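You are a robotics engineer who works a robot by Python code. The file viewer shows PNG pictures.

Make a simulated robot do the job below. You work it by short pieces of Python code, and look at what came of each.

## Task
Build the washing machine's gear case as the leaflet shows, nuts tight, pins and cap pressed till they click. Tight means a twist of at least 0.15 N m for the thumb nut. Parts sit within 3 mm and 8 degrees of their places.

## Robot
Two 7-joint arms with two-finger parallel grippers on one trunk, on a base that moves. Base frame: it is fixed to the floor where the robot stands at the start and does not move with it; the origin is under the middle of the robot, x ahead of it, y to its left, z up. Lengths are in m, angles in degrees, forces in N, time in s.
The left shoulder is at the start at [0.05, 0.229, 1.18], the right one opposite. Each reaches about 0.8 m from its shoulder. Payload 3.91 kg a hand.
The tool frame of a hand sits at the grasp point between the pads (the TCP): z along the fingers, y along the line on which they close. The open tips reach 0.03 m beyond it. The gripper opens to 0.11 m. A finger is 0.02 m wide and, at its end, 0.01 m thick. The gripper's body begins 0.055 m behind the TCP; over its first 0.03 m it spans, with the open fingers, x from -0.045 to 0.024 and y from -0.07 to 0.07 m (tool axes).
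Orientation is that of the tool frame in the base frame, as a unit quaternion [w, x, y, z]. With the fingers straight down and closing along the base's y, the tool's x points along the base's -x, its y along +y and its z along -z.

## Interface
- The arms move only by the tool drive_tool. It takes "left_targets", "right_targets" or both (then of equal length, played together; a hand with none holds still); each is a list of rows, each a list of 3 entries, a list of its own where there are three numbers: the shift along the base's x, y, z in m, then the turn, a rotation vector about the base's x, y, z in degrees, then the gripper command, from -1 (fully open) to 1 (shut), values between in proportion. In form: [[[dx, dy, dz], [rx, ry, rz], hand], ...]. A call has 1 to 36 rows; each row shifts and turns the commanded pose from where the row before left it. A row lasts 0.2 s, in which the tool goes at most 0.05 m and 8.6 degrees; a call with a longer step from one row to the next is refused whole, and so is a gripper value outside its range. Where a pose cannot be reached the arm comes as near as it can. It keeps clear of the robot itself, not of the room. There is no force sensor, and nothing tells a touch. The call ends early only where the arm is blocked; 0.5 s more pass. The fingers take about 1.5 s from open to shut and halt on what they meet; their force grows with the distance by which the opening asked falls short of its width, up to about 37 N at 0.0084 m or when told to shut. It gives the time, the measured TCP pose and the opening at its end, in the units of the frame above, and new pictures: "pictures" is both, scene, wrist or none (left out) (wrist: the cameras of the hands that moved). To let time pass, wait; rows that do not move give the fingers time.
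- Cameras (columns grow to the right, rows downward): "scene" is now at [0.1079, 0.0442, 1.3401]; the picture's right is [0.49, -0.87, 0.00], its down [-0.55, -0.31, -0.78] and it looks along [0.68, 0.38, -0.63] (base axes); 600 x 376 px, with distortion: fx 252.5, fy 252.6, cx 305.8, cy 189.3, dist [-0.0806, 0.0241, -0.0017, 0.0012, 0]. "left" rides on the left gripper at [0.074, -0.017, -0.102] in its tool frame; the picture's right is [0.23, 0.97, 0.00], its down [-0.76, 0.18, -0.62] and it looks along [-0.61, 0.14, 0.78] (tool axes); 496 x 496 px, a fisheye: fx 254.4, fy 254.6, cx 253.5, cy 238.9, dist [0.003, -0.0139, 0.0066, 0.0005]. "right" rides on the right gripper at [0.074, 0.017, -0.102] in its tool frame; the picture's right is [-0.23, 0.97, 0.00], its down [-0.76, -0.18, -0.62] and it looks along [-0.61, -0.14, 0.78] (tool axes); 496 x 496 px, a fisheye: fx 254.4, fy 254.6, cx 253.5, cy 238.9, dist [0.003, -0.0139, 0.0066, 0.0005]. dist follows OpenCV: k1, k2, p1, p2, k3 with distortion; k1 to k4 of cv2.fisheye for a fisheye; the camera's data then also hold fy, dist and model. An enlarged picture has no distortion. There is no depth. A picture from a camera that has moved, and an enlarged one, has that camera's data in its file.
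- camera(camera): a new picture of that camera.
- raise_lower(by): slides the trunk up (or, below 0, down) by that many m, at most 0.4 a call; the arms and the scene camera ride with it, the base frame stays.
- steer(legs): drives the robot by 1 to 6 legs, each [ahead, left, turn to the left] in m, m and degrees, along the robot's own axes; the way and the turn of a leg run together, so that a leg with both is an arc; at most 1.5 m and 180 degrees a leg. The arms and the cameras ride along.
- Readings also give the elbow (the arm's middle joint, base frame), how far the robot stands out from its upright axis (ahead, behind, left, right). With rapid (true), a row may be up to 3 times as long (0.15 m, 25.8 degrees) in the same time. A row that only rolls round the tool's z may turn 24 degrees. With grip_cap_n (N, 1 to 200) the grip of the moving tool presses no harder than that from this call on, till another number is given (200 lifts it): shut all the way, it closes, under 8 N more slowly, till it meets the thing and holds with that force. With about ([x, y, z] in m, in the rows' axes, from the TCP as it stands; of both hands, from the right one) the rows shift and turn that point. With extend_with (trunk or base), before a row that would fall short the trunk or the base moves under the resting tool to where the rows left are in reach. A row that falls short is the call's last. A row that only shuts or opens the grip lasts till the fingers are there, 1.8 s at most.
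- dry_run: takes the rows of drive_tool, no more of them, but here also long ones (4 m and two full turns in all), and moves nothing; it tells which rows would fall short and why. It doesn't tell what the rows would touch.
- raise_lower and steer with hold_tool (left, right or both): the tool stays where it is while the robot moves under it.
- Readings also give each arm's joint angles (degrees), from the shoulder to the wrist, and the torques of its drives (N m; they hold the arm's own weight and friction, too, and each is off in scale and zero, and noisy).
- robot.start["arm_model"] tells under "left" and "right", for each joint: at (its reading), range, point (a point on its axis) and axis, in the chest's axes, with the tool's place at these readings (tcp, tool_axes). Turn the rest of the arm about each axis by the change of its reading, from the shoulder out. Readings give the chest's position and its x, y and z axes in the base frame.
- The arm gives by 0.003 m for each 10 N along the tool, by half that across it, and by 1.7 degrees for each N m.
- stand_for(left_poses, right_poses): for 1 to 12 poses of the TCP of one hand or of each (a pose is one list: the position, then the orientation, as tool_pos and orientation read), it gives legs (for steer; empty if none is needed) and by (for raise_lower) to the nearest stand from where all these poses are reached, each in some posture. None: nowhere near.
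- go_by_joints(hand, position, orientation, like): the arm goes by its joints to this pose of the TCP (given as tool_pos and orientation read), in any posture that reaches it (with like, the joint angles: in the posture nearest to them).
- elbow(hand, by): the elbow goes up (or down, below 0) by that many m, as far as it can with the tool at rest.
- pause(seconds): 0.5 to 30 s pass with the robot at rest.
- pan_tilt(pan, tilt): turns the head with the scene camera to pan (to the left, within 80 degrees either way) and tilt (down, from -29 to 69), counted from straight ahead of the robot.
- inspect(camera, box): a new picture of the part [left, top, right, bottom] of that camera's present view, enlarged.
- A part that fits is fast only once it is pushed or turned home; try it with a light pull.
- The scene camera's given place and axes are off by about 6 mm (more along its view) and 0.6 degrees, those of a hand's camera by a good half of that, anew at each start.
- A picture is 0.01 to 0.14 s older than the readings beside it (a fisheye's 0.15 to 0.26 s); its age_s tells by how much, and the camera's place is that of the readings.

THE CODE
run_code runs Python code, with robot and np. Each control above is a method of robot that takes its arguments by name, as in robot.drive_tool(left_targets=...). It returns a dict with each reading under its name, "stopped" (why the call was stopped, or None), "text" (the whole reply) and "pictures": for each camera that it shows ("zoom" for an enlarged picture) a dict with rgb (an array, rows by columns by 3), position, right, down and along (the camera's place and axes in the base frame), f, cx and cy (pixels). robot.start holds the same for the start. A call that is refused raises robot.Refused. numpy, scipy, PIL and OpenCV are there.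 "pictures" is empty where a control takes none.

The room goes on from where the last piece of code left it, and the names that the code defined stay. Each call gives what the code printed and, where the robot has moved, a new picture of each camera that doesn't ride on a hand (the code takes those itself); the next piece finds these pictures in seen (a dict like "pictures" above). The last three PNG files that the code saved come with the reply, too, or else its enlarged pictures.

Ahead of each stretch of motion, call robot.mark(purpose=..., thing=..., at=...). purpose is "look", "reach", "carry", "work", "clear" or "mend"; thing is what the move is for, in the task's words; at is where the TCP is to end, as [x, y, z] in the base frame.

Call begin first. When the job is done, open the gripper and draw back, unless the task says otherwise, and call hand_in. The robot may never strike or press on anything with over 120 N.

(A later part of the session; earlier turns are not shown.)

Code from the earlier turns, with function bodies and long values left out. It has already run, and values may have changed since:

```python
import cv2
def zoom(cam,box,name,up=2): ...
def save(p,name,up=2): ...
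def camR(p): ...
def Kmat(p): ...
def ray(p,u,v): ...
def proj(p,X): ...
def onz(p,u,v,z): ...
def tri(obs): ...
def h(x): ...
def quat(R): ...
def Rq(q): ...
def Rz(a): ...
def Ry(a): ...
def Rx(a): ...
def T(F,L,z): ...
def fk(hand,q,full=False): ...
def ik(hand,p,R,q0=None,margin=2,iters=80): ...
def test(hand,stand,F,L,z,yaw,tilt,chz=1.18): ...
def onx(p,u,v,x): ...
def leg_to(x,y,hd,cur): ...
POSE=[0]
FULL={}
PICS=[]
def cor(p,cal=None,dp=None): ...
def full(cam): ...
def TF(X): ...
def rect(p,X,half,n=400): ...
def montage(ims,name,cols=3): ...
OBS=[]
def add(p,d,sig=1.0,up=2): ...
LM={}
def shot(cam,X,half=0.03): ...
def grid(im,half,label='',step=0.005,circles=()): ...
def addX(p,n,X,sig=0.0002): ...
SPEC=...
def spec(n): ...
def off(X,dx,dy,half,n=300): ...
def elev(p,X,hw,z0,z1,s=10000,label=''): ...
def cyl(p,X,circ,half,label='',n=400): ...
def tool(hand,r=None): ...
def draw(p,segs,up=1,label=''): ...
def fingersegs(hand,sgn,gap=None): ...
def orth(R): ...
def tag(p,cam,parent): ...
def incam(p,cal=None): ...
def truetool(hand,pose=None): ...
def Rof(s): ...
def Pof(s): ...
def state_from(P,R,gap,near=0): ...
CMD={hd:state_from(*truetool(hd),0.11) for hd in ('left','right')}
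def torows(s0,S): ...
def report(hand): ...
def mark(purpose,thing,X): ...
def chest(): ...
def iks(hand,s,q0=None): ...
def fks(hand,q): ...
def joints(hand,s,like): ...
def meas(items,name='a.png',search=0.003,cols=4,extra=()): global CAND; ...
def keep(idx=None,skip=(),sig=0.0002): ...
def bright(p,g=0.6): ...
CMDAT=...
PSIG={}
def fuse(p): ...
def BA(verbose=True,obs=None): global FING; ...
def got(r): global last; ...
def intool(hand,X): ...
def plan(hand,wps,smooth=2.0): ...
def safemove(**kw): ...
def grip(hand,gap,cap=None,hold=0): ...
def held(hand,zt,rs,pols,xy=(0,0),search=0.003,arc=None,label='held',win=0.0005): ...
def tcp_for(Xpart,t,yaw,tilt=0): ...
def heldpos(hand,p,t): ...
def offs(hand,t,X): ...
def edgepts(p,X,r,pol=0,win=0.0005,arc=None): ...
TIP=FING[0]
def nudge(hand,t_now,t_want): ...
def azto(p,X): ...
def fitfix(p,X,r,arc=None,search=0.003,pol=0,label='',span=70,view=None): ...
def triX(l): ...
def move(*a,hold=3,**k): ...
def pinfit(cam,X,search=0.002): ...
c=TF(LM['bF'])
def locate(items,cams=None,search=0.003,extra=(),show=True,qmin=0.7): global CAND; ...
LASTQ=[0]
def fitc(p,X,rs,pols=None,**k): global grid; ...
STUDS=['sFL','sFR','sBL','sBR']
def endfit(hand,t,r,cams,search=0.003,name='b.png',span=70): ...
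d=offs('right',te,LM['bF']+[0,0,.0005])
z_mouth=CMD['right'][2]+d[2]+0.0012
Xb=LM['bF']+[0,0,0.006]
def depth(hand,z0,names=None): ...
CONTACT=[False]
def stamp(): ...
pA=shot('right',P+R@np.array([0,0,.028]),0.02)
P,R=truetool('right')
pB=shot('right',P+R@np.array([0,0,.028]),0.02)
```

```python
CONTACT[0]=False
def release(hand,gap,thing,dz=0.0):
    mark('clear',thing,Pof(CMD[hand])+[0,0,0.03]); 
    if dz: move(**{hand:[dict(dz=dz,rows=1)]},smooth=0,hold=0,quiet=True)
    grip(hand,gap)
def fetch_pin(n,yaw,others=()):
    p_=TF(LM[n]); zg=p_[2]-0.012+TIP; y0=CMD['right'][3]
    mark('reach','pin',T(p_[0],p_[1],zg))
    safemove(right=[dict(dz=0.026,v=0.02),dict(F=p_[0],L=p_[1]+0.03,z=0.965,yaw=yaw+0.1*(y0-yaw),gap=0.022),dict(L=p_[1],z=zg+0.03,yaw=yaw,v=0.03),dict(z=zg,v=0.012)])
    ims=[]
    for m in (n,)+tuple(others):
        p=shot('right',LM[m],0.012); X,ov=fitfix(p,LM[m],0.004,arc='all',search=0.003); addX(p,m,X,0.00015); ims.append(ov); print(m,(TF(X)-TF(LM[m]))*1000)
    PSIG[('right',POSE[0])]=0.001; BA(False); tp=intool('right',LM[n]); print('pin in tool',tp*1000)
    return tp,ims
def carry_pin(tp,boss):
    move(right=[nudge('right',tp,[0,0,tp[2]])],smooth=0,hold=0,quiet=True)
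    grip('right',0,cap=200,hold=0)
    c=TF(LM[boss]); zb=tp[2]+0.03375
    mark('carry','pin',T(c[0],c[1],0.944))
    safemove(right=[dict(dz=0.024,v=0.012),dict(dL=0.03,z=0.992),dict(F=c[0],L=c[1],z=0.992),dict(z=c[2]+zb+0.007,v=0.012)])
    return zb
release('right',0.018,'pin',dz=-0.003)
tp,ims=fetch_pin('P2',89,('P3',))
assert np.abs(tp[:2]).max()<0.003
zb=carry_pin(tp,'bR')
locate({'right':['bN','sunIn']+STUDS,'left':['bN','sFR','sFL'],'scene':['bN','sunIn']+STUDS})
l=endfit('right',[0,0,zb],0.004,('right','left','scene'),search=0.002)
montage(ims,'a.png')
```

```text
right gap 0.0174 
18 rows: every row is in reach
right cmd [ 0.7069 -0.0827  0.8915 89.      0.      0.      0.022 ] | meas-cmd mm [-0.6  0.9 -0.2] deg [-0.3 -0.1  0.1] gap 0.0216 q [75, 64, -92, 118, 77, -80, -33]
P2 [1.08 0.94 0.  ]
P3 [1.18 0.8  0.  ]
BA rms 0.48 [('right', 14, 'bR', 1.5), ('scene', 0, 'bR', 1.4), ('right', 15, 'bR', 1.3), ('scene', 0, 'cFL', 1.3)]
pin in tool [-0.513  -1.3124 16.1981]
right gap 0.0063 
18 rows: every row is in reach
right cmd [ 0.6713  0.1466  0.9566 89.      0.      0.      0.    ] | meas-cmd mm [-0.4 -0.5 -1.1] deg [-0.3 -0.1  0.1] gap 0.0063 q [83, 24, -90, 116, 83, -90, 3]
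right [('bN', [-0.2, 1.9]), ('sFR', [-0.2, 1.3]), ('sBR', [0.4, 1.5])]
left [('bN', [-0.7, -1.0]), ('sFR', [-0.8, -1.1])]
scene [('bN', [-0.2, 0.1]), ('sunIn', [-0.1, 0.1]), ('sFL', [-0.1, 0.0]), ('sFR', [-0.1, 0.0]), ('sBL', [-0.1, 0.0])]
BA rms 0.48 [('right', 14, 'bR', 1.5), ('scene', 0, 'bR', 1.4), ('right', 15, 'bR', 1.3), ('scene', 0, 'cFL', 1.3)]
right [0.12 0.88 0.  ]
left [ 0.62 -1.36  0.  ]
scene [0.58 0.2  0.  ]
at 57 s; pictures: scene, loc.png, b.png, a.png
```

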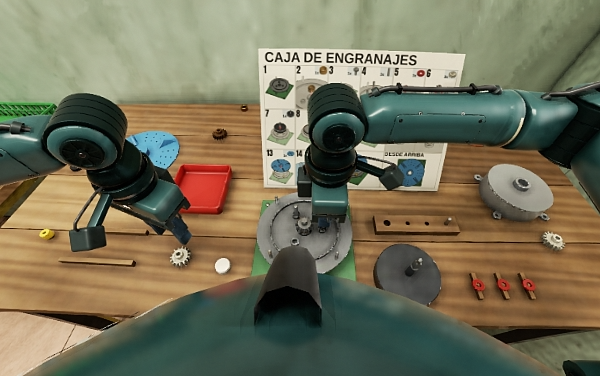

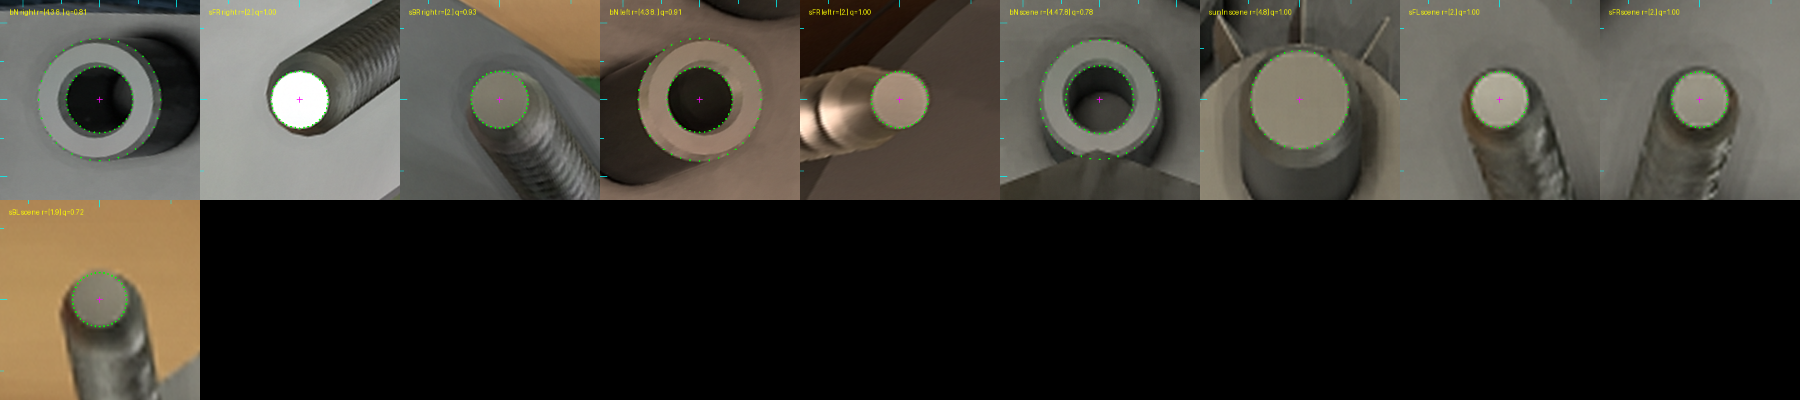

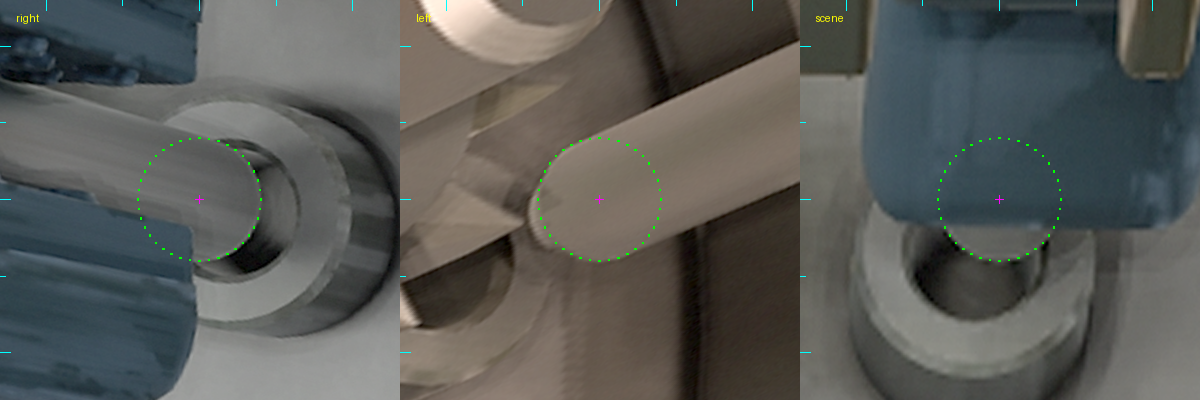

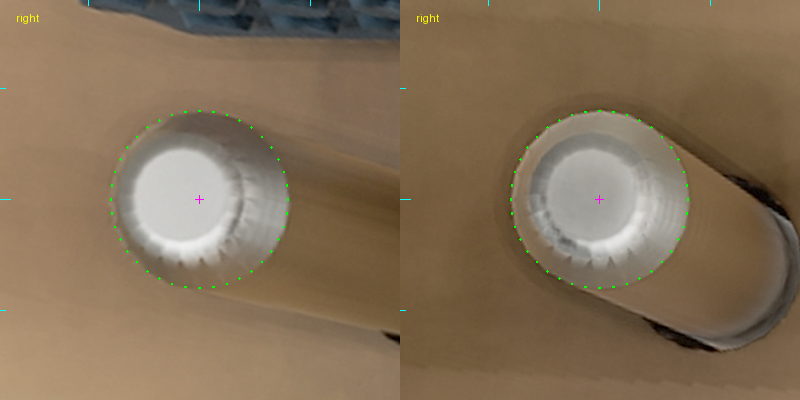

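```python
def insert_pin(l,boss,names):
    X,e=tri([(cor(p),*proj(cor(p),X)[0]) for p,X in l]); print('resid',np.round(np.array(e)*1000,2))
    te=intool('right',X); print('end in tool',te*1000); d=offs('right',te,LM[boss]+[0,0,.0005])
    assert max(e)<0.0003 and np.abs(d[:2]).max()<0.003
    dz0=truetool('right')[0][2]-CMD['right'][2]; zm=CMD['right'][2]+d[2]+0.0012
    CONTACT[0]=True
    move(right=[dict(dF=d[0],dL=d[1],z=zm+0.002,v=0.004),dict(z=zm-0.005,v=0.002)],smooth=1)
    dp=depth('right',zm+dz0,names)
    assert dp>0.0018
    c=TF(LM[boss]); mark('work','pin',T(c[0],c[1],zm-0.008))
    move(right=[dict(z=zm-0.016,v=0.003)],smooth=1); dp=depth('right',zm+dz0,names)
    assert dp>0.0074
    move(right=[dict(z=zm-0.008+0.0035,v=0.005)],smooth=1); dp=depth('right',zm+dz0,names)
    CONTACT[0]=False
    P,R=truetool('right'); montage([bright(shot('right',P+R@np.array([0,0,.028]),0.02))['rgb']],'b.png')
    return dp
insert_pin(l,'bR',['bN']+STUDS)
```

```text
resid [0.04 0.06 0.02]
end in tool [-0.2905  0.0685 48.8703]
target - part (F,L,z) mm [ 0.03  1.1  -6.2 ] | true-cmd [-0.04 -1.23 -1.2 ] tilt [-0.13  0.04]
right cmd [ 0.6713  0.1477  0.9466 89.      0.      0.      0.    ] | meas-cmd mm [-0.4 -0.5  2.2] deg [-0.2 -0.2 -0.5] gap 0.0063 q [82, 24, -91, 116, 82, -90, 4]
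right [('bN', [0.2, 0.2]), ('sFR', [0.1, 0.1]), ('sBR', [0.3, 0.2])]
BA rms 0.48 [('right', 14, 'bR', 1.5), ('scene', 0, 'bR', 1.4), ('right', 15, 'bR', 1.3), ('scene', 0, 'cFL', 1.3)]
true-cmd [-0.7  -0.54  1.68] depth mm 2.11
right cmd [ 0.6713  0.1477  0.9356 89.      0.      0.      0.    ] | meas-cmd mm [ 0.  -0.3  6.7] deg [-0.3 -0.4 -0.4] gap 0.0063 q [82, 24, -91, 116, 81, -90, 4]
right [('bN', [0.2, 0.0]), ('sFR', [0.1, 0.1]), ('sBR', [0.1, -0.0])]
BA rms 0.47 [('right', 14, 'bR', 1.5), ('scene', 0, 'bR', 1.4), ('right', 15, 'bR', 1.3), ('scene', 0, 'cFL', 1.3)]
true-cmd [-0.4  -0.25  6.66] depth mm 8.13
right cmd [ 0.6713  0.1477  0.9471 89.      0.      0.      0.    ] | meas-cmd mm [-1.1 -0.4 -3.7] deg [-0.5 -0.3 -0.2] gap 0.0063 q [83, 24, -92, 116, 82, -89, 4]
right [('bN', [-0.5, -0.3]), ('sFR', [-0.6, -0.2]), ('sBR', [-0.9, -0.4])]
BA rms 0.47 [('right', 14, 'bR', 1.5), ('scene', 0, 'bR', 1.4), ('right', 15, 'bR', 1.3), ('scene', 0, 'cFL', 1.3)]
true-cmd [-0.45 -0.28 -3.83] depth mm 7.12
at 62 s; pictures: scene, b.png
```

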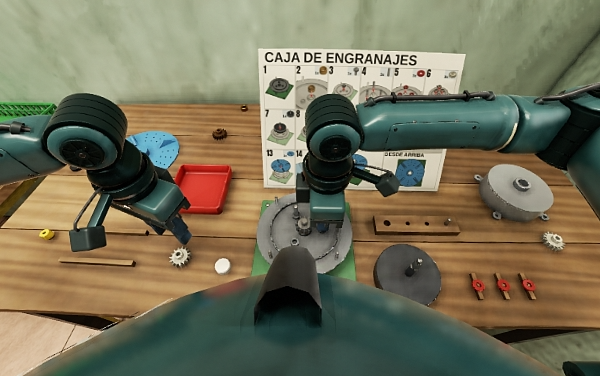

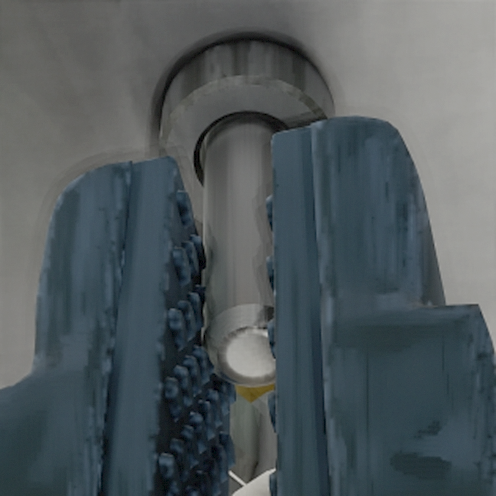

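```python
release('right',0.018,'pin',dz=-0.003)
tp,ims=fetch_pin('P3',-25)
assert np.abs(tp[:2]).max()<0.003
# heights of the two set pins, seen from the head and the left hand
locate({'left':['bN','sFR','sFL'],'scene':['bN','sunIn']+STUDS},show=False)
for b_ in ('bF','bR'):
    X0=LM[b_]+[0,0,0.0273]; ll=[]
    for cam in ('left','scene'):
        p=shot(cam,X0,0.012); X,ov=fitfix(p,X0,0.004,arc='all',search=0.002); ll.append((p,X)); ims.append(ov); print(b_,cam,((TF(X)-TF(X0))*1000).round(2))
montage(ims,'a.png',5)
zb=carry_pin(tp,'bN')
locate({'right':['sunIn']+STUDS,'left':['sFR','sFL','sBR'],'scene':['sunIn']+STUDS})
l=endfit('right',[0,0,zb],0.004,('right','left','scene'),search=0.002)
```

```text
right gap 0.0181 
24 rows: every row is in reach
right cmd [  0.7061  -0.1246   0.8917 -25.       0.       0.       0.022 ] | meas-cmd mm [-1.6 -0.4 -0.1] deg [0.1 0.2 0.2] gap 0.0227 q [74, 70, -92, 117, 78, -78, 74]
P3 [1.96 0.06 0.  ]
BA rms 0.47 [('right', 14, 'bR', 1.5), ('scene', 0, 'bR', 1.4), ('right', 15, 'bR', 1.3), ('scene', 0, 'cFL', 1.3)]
pin in tool [-1.5054  1.2285 15.8839]
left [('bN', [-0.4, -0.9]), ('sFR', [-0.5, -0.8]), ('sFL', [-0.5, -0.8])]
scene [('bN', [-0.1, -0.0]), ('sunIn', [0.0, -0.0]), ('sFL', [0.0, -0.0]), ('sFR', [0.0, -0.0]), ('sBL', [-0.0, -0.1]), ('sBR', [0.0, -0.1])]
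BA rms 0.47 [('right', 14, 'bR', 1.5), ('scene', 0, 'bR', 1.4), ('right', 15, 'bR', 1.3), ('scene', 0, 'cFL', 1.3)]
bF left [ 0.54 -0.68  0.  ]
bF scene [2.12 0.6  0.  ]
bR left [ 0.38 -0.72  0.  ]
bR scene [0.24 1.02 0.  ]
right gap 0.0066 
20 rows: every row is in reach
right cmd [  0.643    0.1978   0.9565 -25.       0.       0.       0.    ] | meas-cmd mm [-2.4 -0.9  1.2] deg [-0.   0.2  0.1] gap 0.0066 q [83, 14, -90, 114, 83, -92, 126]
right [('sFL', [0.5, 0.8]), ('sFR', [0.6, 0.1])]
left [('sFR', [-0.4, -1.1])]
scene [('sFL', [-0.0, 0.1]), ('sFR', [-0.0, 0.0])]
BA rms 0.46 [('right', 14, 'bR', 1.5), ('scene', 0, 'bR', 1.4), ('right', 15, 'bR', 1.3), ('scene', 0, 'cFL', 1.3)]
right [-0.36  0.    0.  ]
left [-0.32 -1.42  0.  ]
scene [-0.26  0.34  0.  ]
at 73 s; pictures: scene, a.png, loc.png, b.png
```

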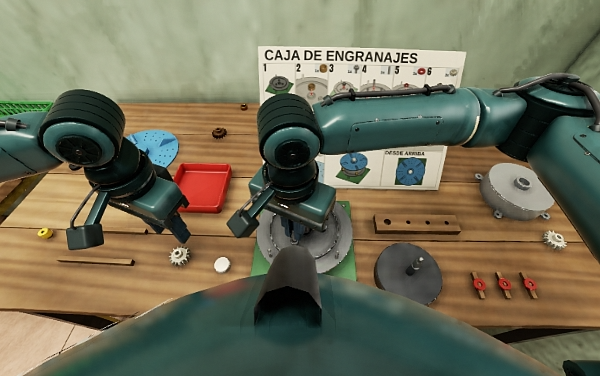

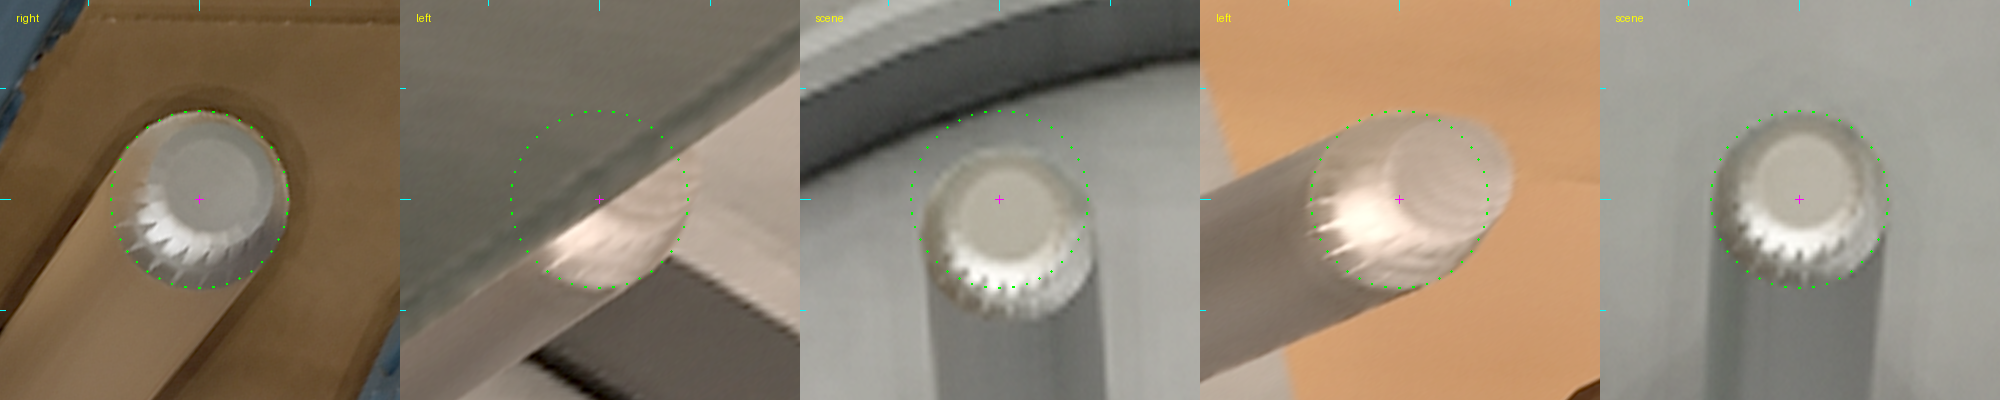

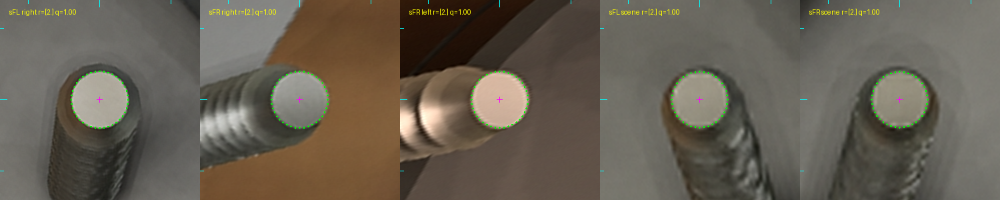

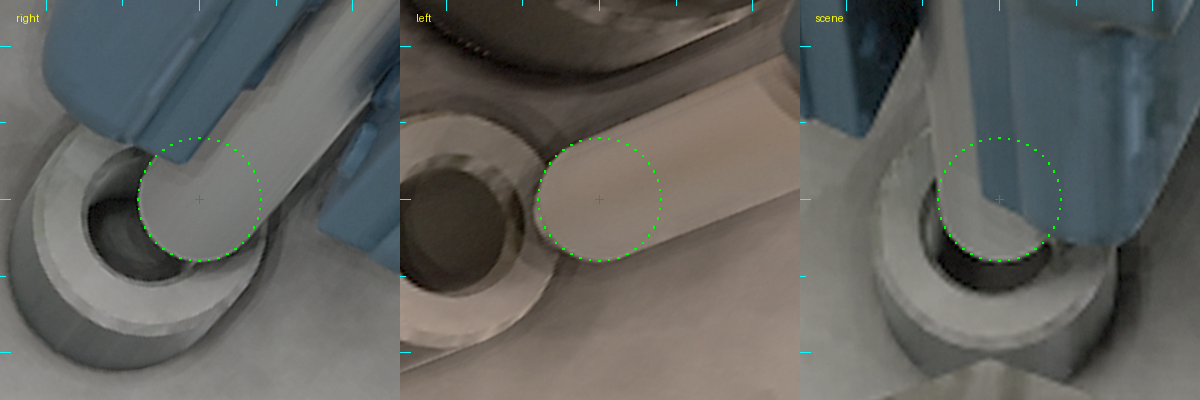

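```python
meas({'right':['bN'],'left':['bN'],'scene':['bN']},search=0.0015,name='a.png')
keep(sig=0.00015); BA(False)
l=endfit('right',[0,0,zb],0.004,('right','left','scene'),search=0.002,name='c.png')
insert_pin(l,'bN',STUDS)
```

```text
0 bN right [0.33 0.05]
1 bN left [ 0.   -0.29]
2 bN scene [0.08 0.1 ]
BA rms 0.47 [('right', 14, 'bR', 1.5), ('scene', 0, 'bR', 1.4), ('right', 15, 'bR', 1.3), ('scene', 0, 'cFL', 1.3)]
right [-0.36  0.    0.  ]
left [-0.18 -1.38  0.  ]
scene [-0.14  0.36  0.  ]
resid [0.09 0.03 0.07]
end in tool [ 0.9387 -0.0494 48.3027]
target - part (F,L,z) mm [ 2.    0.85 -7.19] | true-cmd [-1.09 -1.15 -0.56] tilt [ 0.02 -0.  ]
right cmd [  0.645    0.1987   0.9455 -25.       0.       0.       0.    ] | meas-cmd mm [-1.9 -0.5  2.5] deg [-0.   0.3  0.1] gap 0.0066 q [82, 14, -91, 114, 82, -91, 125]
right [('sFL', [-0.4, 0.5]), ('sFR', [-0.3, -0.2])]
BA rms 0.47 [('right', 14, 'bR', 1.5), ('scene', 0, 'bR', 1.4), ('right', 15, 'bR', 1.3), ('scene', 0, 'cFL', 1.3)]
true-cmd [-1.25 -1.13  1.23] depth mm 3.22
right cmd [  0.645    0.1987   0.9345 -25.       0.       0.       0.    ] | meas-cmd mm [-1.5 -0.7  8. ] deg [-0.   0.2  0.1] gap 0.0066 q [82, 14, -91, 114, 81, -90, 125]
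right [('sFL', [-0.5, 0.7]), ('sFR', [-0.5, 0.6])]
BA rms 0.47 [('right', 14, 'bR', 1.5), ('scene', 0, 'bR', 1.4), ('right', 15, 'bR', 1.3), ('scene', 0, 'cFL', 1.3)]
true-cmd [-1.28 -1.07  7.42] depth mm 8.03
right cmd [  0.645    0.1987   0.946  -25.       0.       0.       0.    ] | meas-cmd mm [-1.1  0.  -2.3] deg [-0.  -0.2 -0.1] gap 0.0066 q [82, 14, -91, 113, 82, -91, 125]
right [('sFL', [-0.2, 0.3]), ('sFR', [-0.1, -0.4])]
BA rms 0.47 [('right', 14, 'bR', 1.5), ('scene', 0, 'bR', 1.4), ('right', 15, 'bR', 1.3), ('scene', 0, 'cFL', 1.3)]
true-cmd [-0.85 -1.07 -3.38] depth mm 7.32
at 78 s; pictures: scene, a.png, c.png, b.png
```

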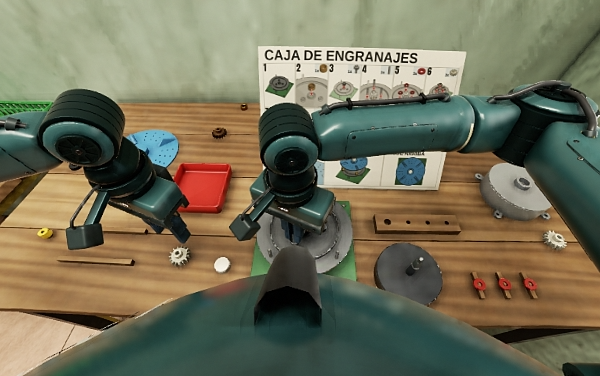

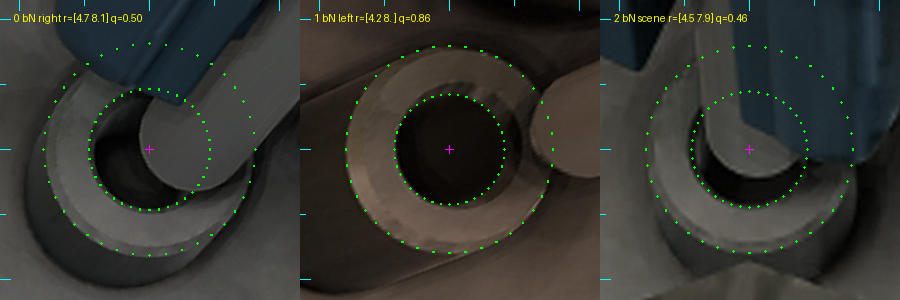

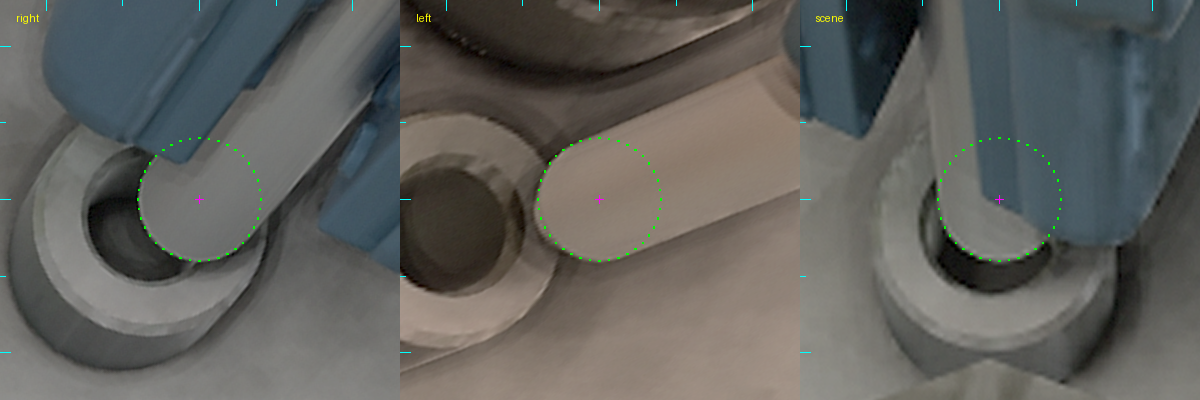

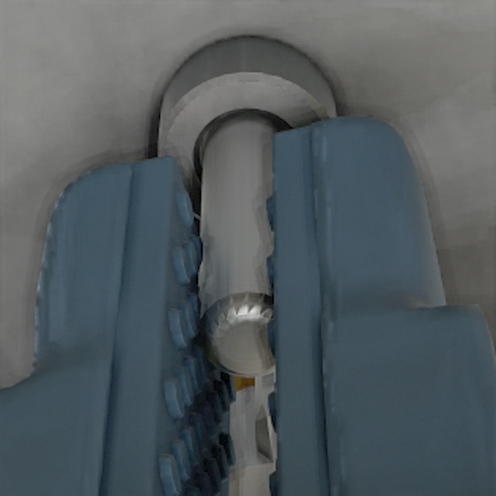

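```python
for n in ('w1','w2','w3'): print(n,TF(LM[n]))
release('right',0.018,'pin',dz=-0.003)
def fetch_washer(n,others,first_lift=0.026):
    p_=TF(LM[n]); zg=p_[2]+0.0003-0.0045+TIP; y0=CMD['right'][3]
    mark('reach','washer',T(p_[0],p_[1],zg))
    safemove(right=[dict(dz=first_lift,v=0.02),dict(F=0.64,L=0.0,z=0.985,yaw=y0*0.45,gap=0.032),dict(F=p_[0]+0.005,L=p_[1]+0.015,z=zg+0.055,yaw=0),dict(F=p_[0],L=p_[1],z=zg+0.018,v=0.025),dict(z=zg,v=0.009)])
    meas({'right':(n,)+tuple(others)},name='a.png')
fetch_washer('w1',('w2','w3'))
keep(sig=0.00012); PSIG[('right',POSE[0])]=0.001
ims=[]
locate({'left':['sFR','sFL','sBR'],'scene':['sunIn']+STUDS},show=False)
for b_ in 'FRN':
    n='T'+b_; LM[n]=LM['b'+b_]+[0,0,0.028]
    for cam in ('left','scene'):
        if cam=='left' and b_=='F': continue
        p=shot(cam,LM[n],0.012); X,ov=fitfix(p,LM[n],0.004,arc='all',search=0.0014); addX(p,n,X,0.0002); ims.append(ov); print(b_,cam,((TF(X)-TF(LM[n]))*1000).round(2))
BA(False); tw=intool('right',LM['w1']); print(tw*1000, 'true-cmd',(TF(truetool('right')[0])-CMD['right'][:3])*1000)
for b_ in 'FRN': print(b_,(TF(LM['T'+b_])-TF(LM['b'+b_]))*1000)
montage(ims,'b.png',5)
montage([bright(shot('right',LM['w1'],0.03))['rgb'],bright(shot('scene',LM['w1'],0.035))['rgb']],'c.png')
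```

```text
w1 [ 0.5757 -0.1476  0.8521]
w2 [ 0.5748 -0.1976  0.8521]
w3 [ 0.5738 -0.2477  0.852 ]
right gap 0.0186 
19 rows: every row is in reach
right cmd [ 0.5757 -0.1476  0.8768  0.      0.      0.      0.032 ] | meas-cmd mm [-1.5 -1.  -0.7] deg [ 0.2 -0.1 -0.1] gap 0.0323 q [68, 91, -97, 139, 68, -71, 52]
0 w1 right [1.13 0.75]
1 w2 right [1.   0.34]
2 w3 right [1.01 0.05]
left [('sFR', [-0.6, -0.7]), ('sFL', [-0.6, -0.7])]
scene [('sunIn', [-0.0, 0.1]), ('sFL', [-0.0, 0.0]), ('sFR', [-0.0, 0.0]), ('sBL', [-0.1, 0.0]), ('sBR', [0.0, -0.0])]
BA rms 0.46 [('right', 14, 'bR', 1.5), ('scene', 0, 'bR', 1.4), ('scene', 0, 'cFL', 1.3), ('right', 15, 'bR', 1.3)]
F scene [1.46 0.62 0.  ]
R left [-0.16  0.52  0.  ]
R scene [-0.22  1.1   0.  ]
N left [ 0.76 -1.1   0.  ]
N scene [ 1.3 -0.7  0. ]
BA rms 0.47 [('right', 14, 'bR', 1.5), ('scene', 46, 'TN', 1.5), ('scene', 0, 'bR', 1.4), ('right', 15, 'bR', 1.3)]
[-0.9859  1.2095 23.3576] true-cmd [-0.8724 -0.8348 -0.8813]
F [ 0.0003  0.0075 28.005 ]
R [-0.415   1.1316 28.3604]
N [ 0.7445 -0.7355 28.3253]
at 83 s; pictures: scene, a.png, b.png, c.png
```

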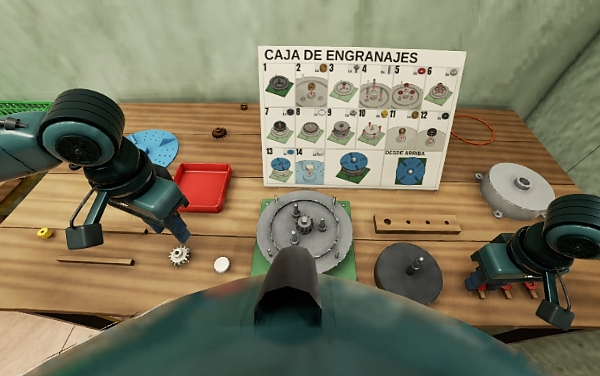

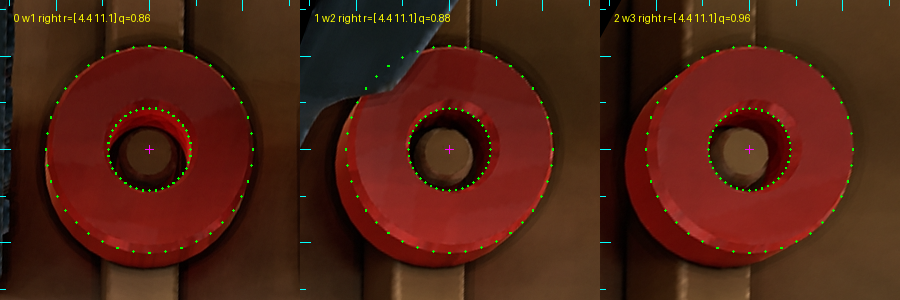

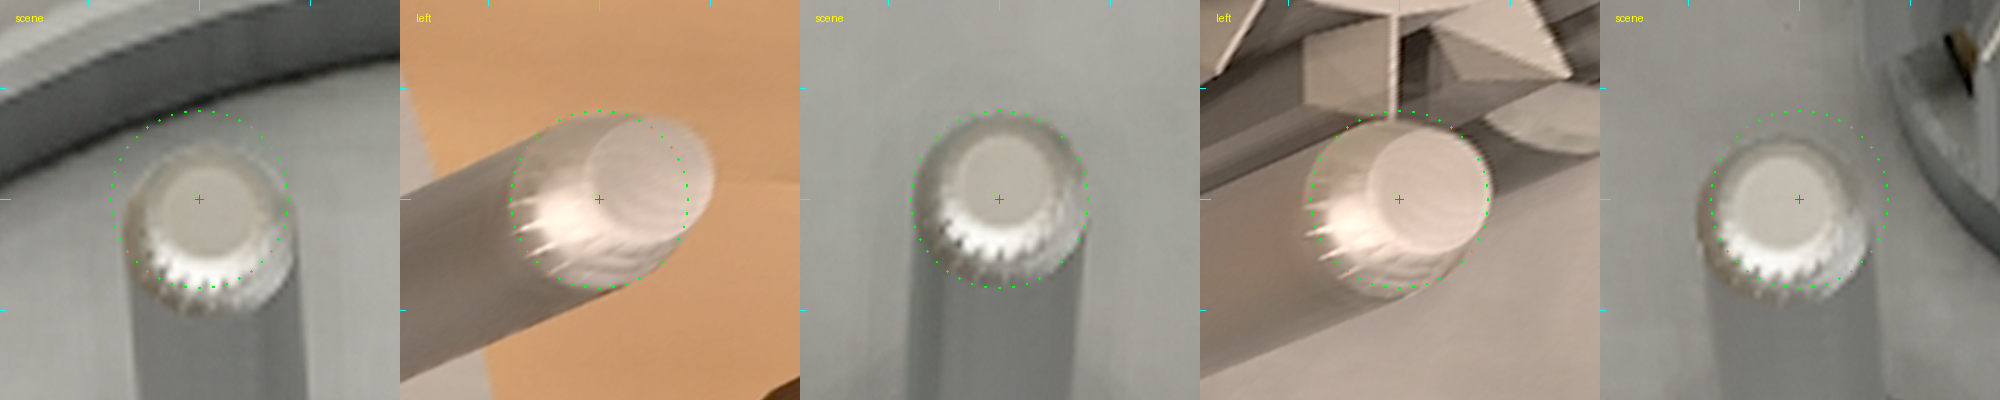

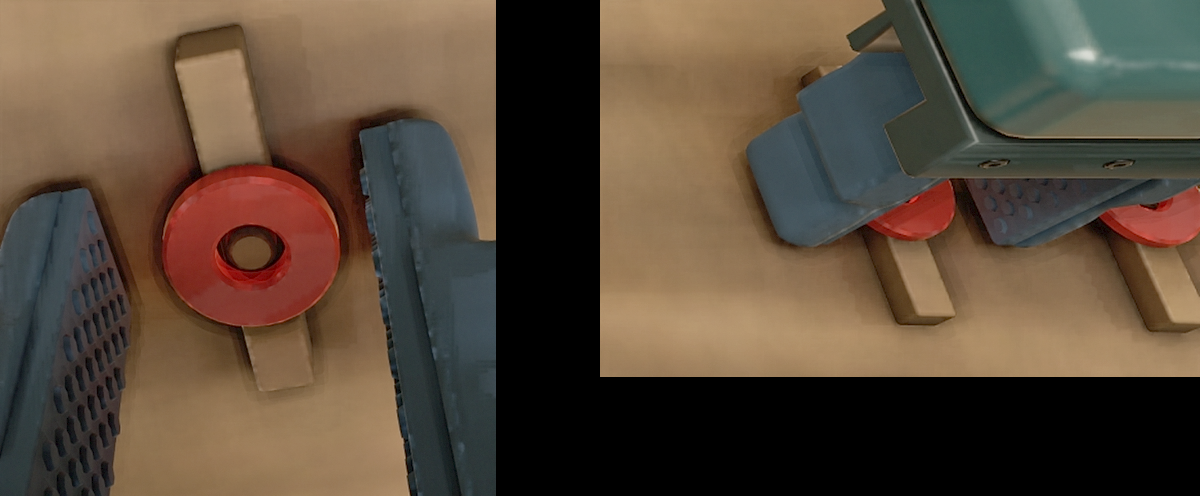

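```python
tops=[o for o in OBS if o[1] in('TF','TR','TN')]
for o,(dx,dy) in zip(tops,[(7.5,12.5),(51.5,-23.5),(3.5,-17.5),(29.5,-8.5),(-16.5,5.5)]):
    p=o[0]; X=onz(cor(p),o[2],o[3],LM['b'+o[1][1]][2]+0.028); addX(p,o[1],off(X,dx,dy,.009,400),0.00015)
BA(False)
o=[o for o in OBS if o[1]=='TF'][0]; LM['TF']=onz(cor(o[0]),o[2],o[3],LM['TR'][2])
for b_ in 'FRN': print(b_,(TF(LM['T'+b_])-TF(LM['b'+b_]))*1000)
SPEC['T']=([.0021],[-1])
def spec(n):
    for k in ('bush','cen','nut','gear','cap','sun','pin','shaft','b','s','w','T'):
        if n.startswith(k): return SPEC[k]
def carry_washer(n,pin,yaw):
    tw=intool('right',LM[n]); print('washer in tool',tw*1000)
    assert np.abs(tw[:2]).max()<0.003
    move(right=[nudge('right',tw,[0,0,tw[2]])],smooth=0,hold=0,quiet=True)
    grip('right',0,cap=20,hold=2)
    t0,ov0,_=held('right',tw[2],[.0044,.011],[0,0],search=0.002,label='gripped')
    c=TF(LM[pin]); mark('carry','washer',T(c[0],c[1],0.928))
    safemove(right=[dict(dz=0.012,v=0.008),dict(dF=0.02,dL=0.03,z=0.975),dict(F=0.65,L=0.05,z=0.978,yaw=yaw*0.7),dict(F=c[0],L=c[1],z=0.978,yaw=yaw),dict(z=c[2]+tw[2]+0.0035+0.005,v=0.008)])
    return tw[2],t0,ov0
zt,t0,ov0=carry_washer('w1','TF',20)
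def hover_washer(zt,pin,names):
    locate({'right':names,'left':['sFR','sFL','sBR'],'scene':['sunIn']+STUDS},show=False)
    P,R=truetool('right'); X0=P+R@np.array([0,0,zt]); l=[]; ims=[]
    for cam in ('right','left','scene'):
        p=shot(cam,X0,0.02); X,rr,ov=fitc(p,X0,[.0044,.011],[0,0],search=0.002,view=0.018); l.append((p,X)); ims.append(cv2.resize(ov,(450,450))); print(cam,((TF(X)-TF(X0))*1000).round(2),rr*1000,LASTQ)
    ims.append(cyl(bright(l[0][0]),LM[pin],[(LM[pin][2],.0028),(LM[pin][2]-.0012,.004),(LM[pin][2]-.01,.004)],0.018,n=450))
    montage(ims,'a.png',4); return l
l=hover_washer(zt,'TF',['sunIn','TR','TN']+STUDS)
```

```text
BA rms 0.46 [('right', 14, 'bR', 1.5), ('scene', 0, 'bR', 1.4), ('scene', 0, 'cFL', 1.3), ('right', 15, 'bR', 1.3)]
F [-0.1566  0.2082 29.5097]
R [-0.3931  1.0672 29.5928]
N [ 0.1396 -0.0416 29.6446]
washer in tool [-0.9877  1.2089 23.3625]
right gap 0.0211 
gripped in tool [ 1.12  0.11 23.36] r [ 4.35 10.9 ]
20 rows: every row is in reach
right cmd [ 0.7013  0.1969  0.9614 20.      0.      0.      0.    ] | meas-cmd mm [-0.2 -0.7 -0.3] deg [-0.1  0.  -0.3] gap 0.0211 q [85, 14, -90, 104, 85, -91, 70]
right [('sunIn', [1.2, 0.0]), ('sFL', [0.7, 0.3]), ('sFR', [1.1, -0.5]), ('sBR', [1.6, -0.0])]
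left [('sFR', [-0.6, -0.7]), ('sFL', [-0.5, -0.7])]
scene [('sunIn', [-0.1, 0.0]), ('sFL', [-0.0, 0.0]), ('sFR', [-0.0, 0.0]), ('sBL', [-0.1, 0.0]), ('sBR', [0.0, 0.0])]
BA rms 0.45 [('right', 14, 'bR', 1.5), ('scene', 0, 'bR', 1.4), ('scene', 0, 'cFL', 1.3), ('right', 15, 'bR', 1.3)]
right [-1.13 -0.25  0.  ] [ 4.3642 10.8031] [0.86]
left [-2.    0.42  0.  ] [ 4.0424 10.5072] [0.51]
scene [-1.64 -0.43  0.  ] [ 3.9887 10.5145] [0.53]
at 89 s; pictures: scene, a.png
```

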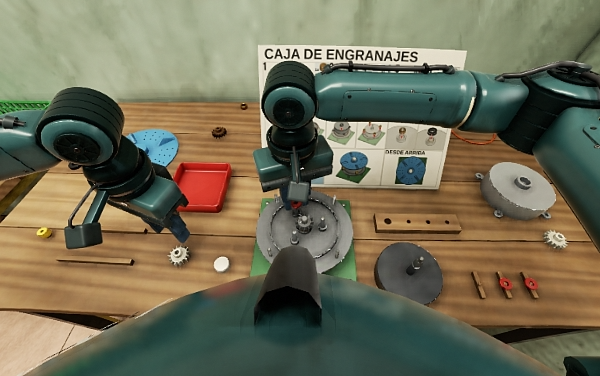

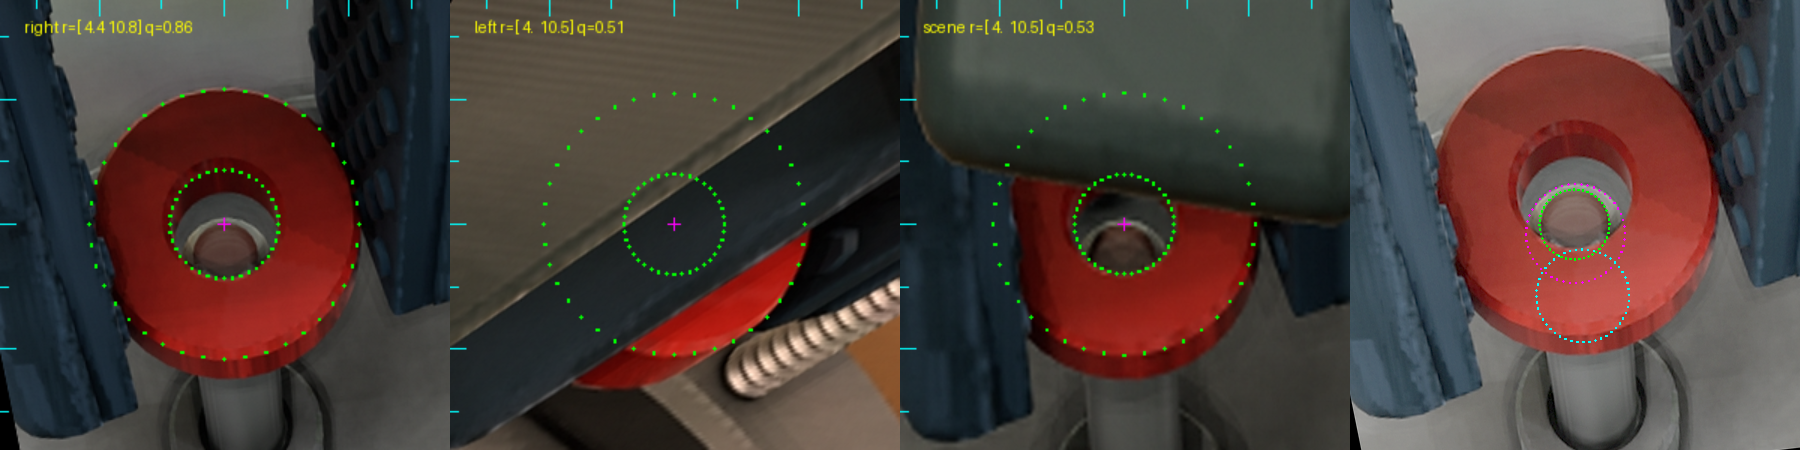

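```python
p,X=l[0]
th,rr=edgepts(p,X,.0109,0,0.0006); print([(int(a),round(float(b)*1000,2)) for a,b in zip(th[::3],rr[::3])])
th,rr=edgepts(p,X,.0044,0,0.0005); print([(int(a),round(float(b)*1000,2)) for a,b in zip(th[::3],rr[::3])])
pw=[o for o in OBS if o[1]=='w1'][-1][0]
A=grid(rect(bright(pw),LM['w1'],0.015,640),0.015,'before',circles=[(0,0,.0044,(0,255,0)),(0,0,.011,(0,255,0))])
B=grid(rect(bright(p),X,0.015,640),0.015,'now',circles=[(0,0,.0044,(0,255,0)),(0,0,.011,(0,255,0))])
C=grid(rect(bright(l[2][0]),X,0.015,640),0.015,'scene',circles=[(0,0,.0044,(0,255,0)),(0,0,.011,(0,255,0))])
montage([A,B,C],'a.png')
```

```text
[(0, 10.75), (12, 10.78), (24, 10.78), (36, 10.75), (48, 10.69), (59, 10.63), (72, 10.93), (84, 10.45), (100, 10.36), (119, 10.69), (132, 10.96), (144, 10.87), (156, 10.87), (168, 10.87), (180, 10.84), (192, 10.84), (204, 10.84), (216, 10.84), (228, 10.84), (239, 10.87), (252, 11.23), (264, 11.35), (280, 10.42), (292, 10.48), (304, 10.57), (316, 10.66), (328, 10.69), (340, 10.75), (352, 10.78)]
[(0, 4.4), (12, 4.38), (24, 4.4), (36, 4.42), (48, 4.38), (59, 4.25), (72, 4.42), (84, 4.42), (96, 4.38), (108, 4.38), (119, 4.35), (132, 4.35), (144, 4.33), (156, 4.33), (168, 4.25), (180, 4.28), (192, 4.25), (204, 4.05), (216, 4.33), (228, 4.3), (239, 4.33), (252, 4.3), (264, 4.3), (276, 4.38), (288, 4.4), (300, 4.4), (312, 4.4), (324, 4.4), (336, 4.4), (348, 4.42)]
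at 89 s; pictures: a.png
```

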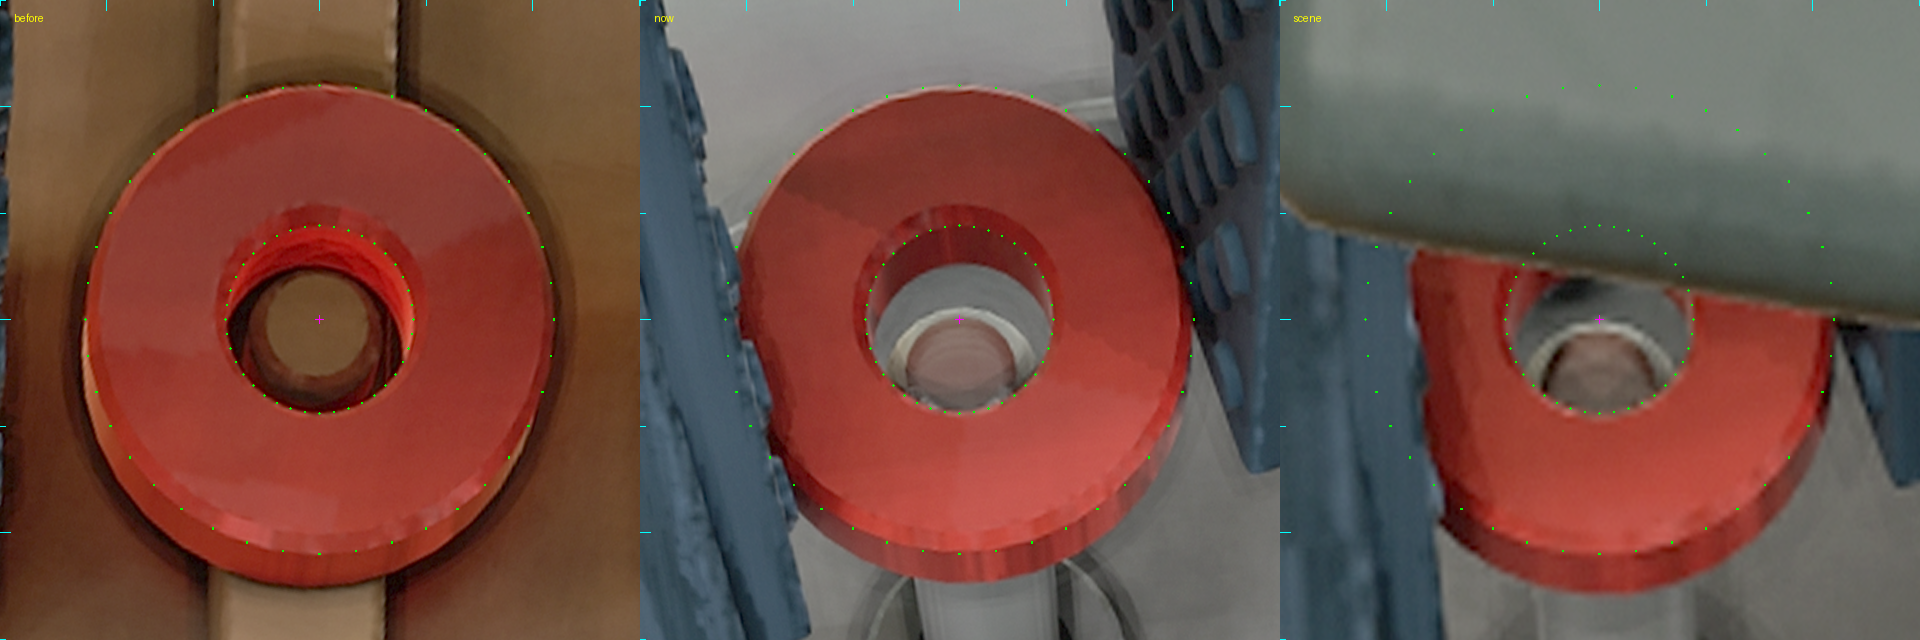

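```python
P,R=truetool('right'); X0=P+R@np.array([0,0,zt+0.0017+0.003]); ll=[];ims=[]
for cam,arc in (('right',[(140,250)]),('scene',[(140,255)]),('left',[(148,200)])):
    p=shot(cam,X0,0.02); X,ov=fitfix(p,X0,0.011,arc=arc,search=0.0012 if cam!='left' else 0.002); ll.append((p,X)); ims.append(ov); print(cam,((TF(X)-TF(X0))*1000).round(2))
Xe=triX(ll); print(intool('right',Xe)*1000); print(intool('right',triX(ll[:2]))*1000)
ims.append(cyl(bright(ll[2][0]),X0,[(X0[2],.011),(X0[2]+.003,.011)],0.02))
montage(ims,'a.png',4)
# the pose at the grip, from the other two washers
kp=[k for k in FULL if k[0]=='right'][-2]; f=FULL[kp]; print(kp)
for n in ('w2','w3'):
    X,rr,ov=fitc(f,LM[n],[.0044,.011],[0,0],search=0.003); print(n,(TF(X)-TF(LM[n]))*1000,rr); addX(f,n,X,0.00015)
pz=[p for p in PICS if p['cam']=='right' and p['pose']==kp[1]][-1]
X,rr,ov=fitc(pz,LM['w1'],[.0044,.011],[0,0],search=0.003); print((TF(X)-TF(LM['w1']))*1000,rr); addX(pz,'w1',X,0.0003)
BA(False); Pq,Rq_=truetool('right',kp[1]); print(Rq_.T@(LM['w1']-Pq)*1000)
```

```text
right [ 0.02 -0.12  0.  ]
scene [ 0.14 -0.14  0.  ]
left [ 0.24 -1.36  0.  ]
tri [0.6998 0.1964 0.9332] resid mm [0.01 0.05 0.07]
[ 0.5325 -0.0068 27.2486]
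tri [0.6995 0.1964 0.9338] resid mm [0. 0.]
[ 0.8703  0.0835 26.6629]
('right', 48)
w2 [-0.4286  0.3825  0.    ] [0.0048 0.0112]
w3 [-0.9343  0.5645  0.    ] [0.0046 0.011 ]
[-0.2933  0.218   0.    ] [0.0044 0.011 ]
BA rms 0.46 [('right', 14, 'bR', 1.5), ('scene', 0, 'bR', 1.4), ('scene', 0, 'cFL', 1.3), ('right', 15, 'bR', 1.3)]
[ 0.7662  0.0411 24.1511]
at 89 s; pictures: a.png
```

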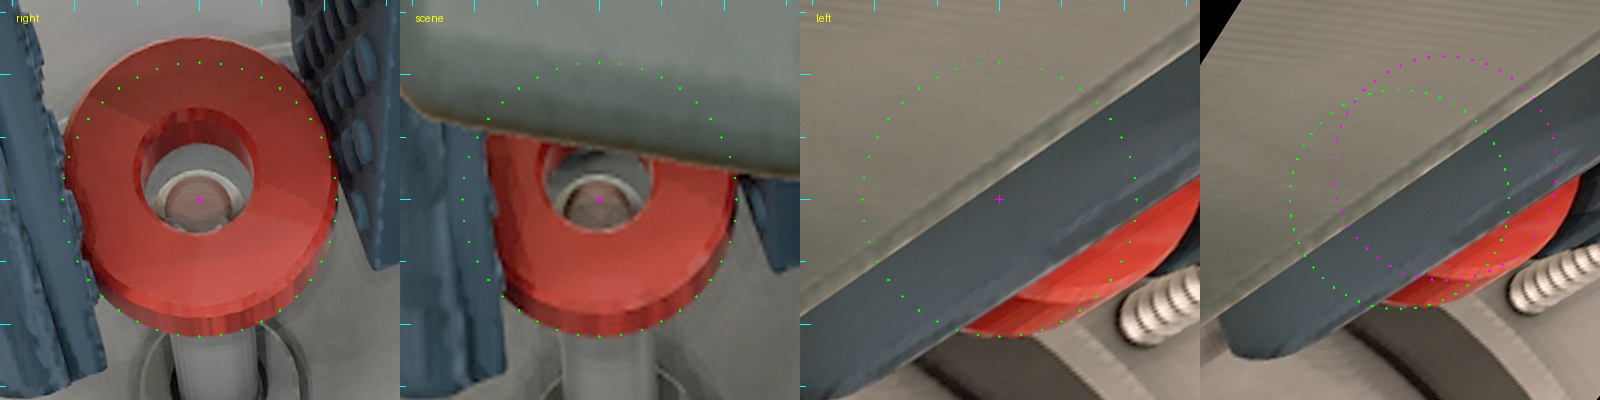

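```python
def slide_on(hand,tb,Xtop,zend,names,check=0.0035,v=0.006):
    """tb: the part's lower face centre in the tool; thread it over the top Xtop and lower it to zend"""
    d=offs(hand,tb,Xtop); dz0=truetool(hand)[0][2]-CMD[hand][2]; zm=CMD[hand][2]+d[2]
    CONTACT[0]=True
    move(**{hand:[dict(dF=d[0],dL=d[1],z=zm+0.0015,v=0.003),dict(z=zm-check,v=0.002)]},smooth=1)
    dp=depth(hand,zm+dz0,names); CONTACT[0]=False
    return zm-(Xtop[2]-zend),dp
tb=np.array([0.0006,0,0.02775])
zend,dp=slide_on('right',tb,LM['TF'],LM['bF'][2]+0.0012,['sunIn']+STUDS)
P,R=truetool('right'); montage([bright(shot(c_,P+R@tb,0.02))['rgb'] for c_ in ('right','scene')],'b.png')
```

```text
target - part (F,L,z) mm [ 1.58  0.47 -3.16] | true-cmd [-1.03 -0.22 -0.95] tilt [-0.01 -0.11]
right cmd [ 0.7029  0.1974  0.9547 20.      0.      0.      0.    ] | meas-cmd mm [-1.1  1.4  2. ] deg [-0.1  0.  -0.3] gap 0.0211 q [85, 14, -90, 103, 85, -90, 70]
right [('sunIn', [-0.3, 1.2]), ('sFL', [-0.8, 1.5]), ('sFR', [-0.6, 0.6]), ('sBR', [0.3, 0.8])]
BA rms 0.46 [('right', 14, 'bR', 1.5), ('scene', 0, 'bR', 1.4), ('scene', 0, 'cFL', 1.3), ('right', 15, 'bR', 1.3)]
true-cmd [-0.23  0.15  0.73] depth mm 1.82
at 91 s; pictures: scene, b.png
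```

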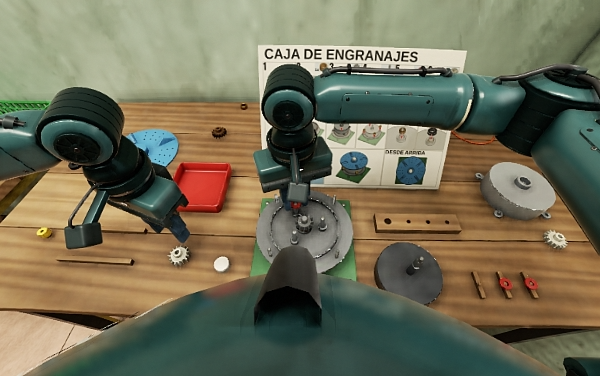

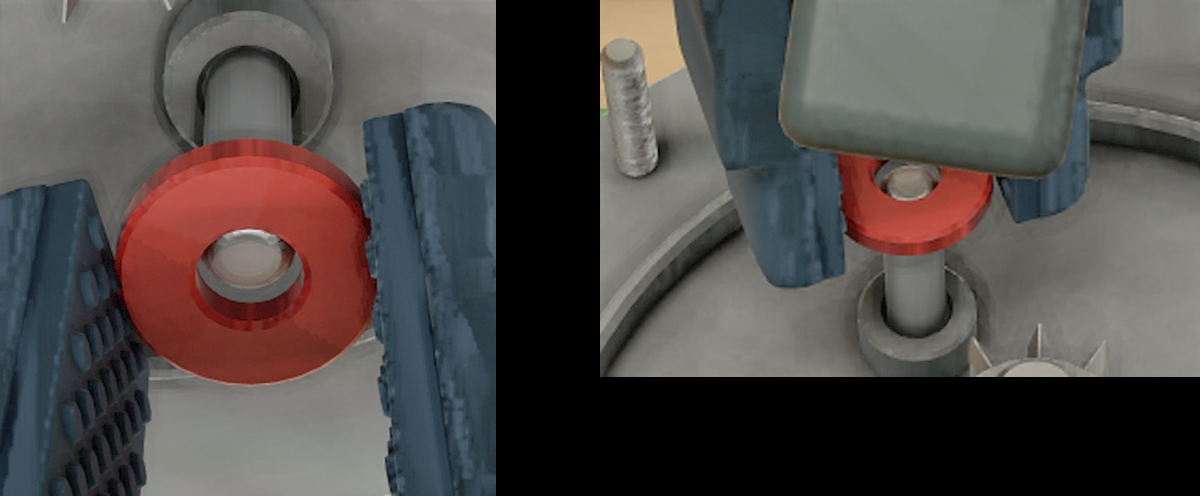

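```python
t1,ov1,p1=held('right',0.0242,[.0044,.011],[0,0],search=0.002)
d=offs('right',t1+[0,0,.0035],LM['TF'])
P,R=truetool('right'); Xw=P+R@t1
montage([ov1,cyl(bright(p1),LM['TF'],[(LM['TF'][2],.0028),(LM['TF'][2]-.0012,.004),(Xw[2],.0044,Xw),(Xw[2]-.003,.0044,Xw),(Xw[2],.011,Xw)],0.014,n=700)],'a.png')
```

```text
held in tool [ 0.62  0.04 24.2 ] r [ 4.4  10.88]
target - part (F,L,z) mm [-0.8  -0.35  1.77] | true-cmd [-0.23  0.15  0.73] tilt [ 0.03 -0.22]
at 91 s; pictures: a.png
```

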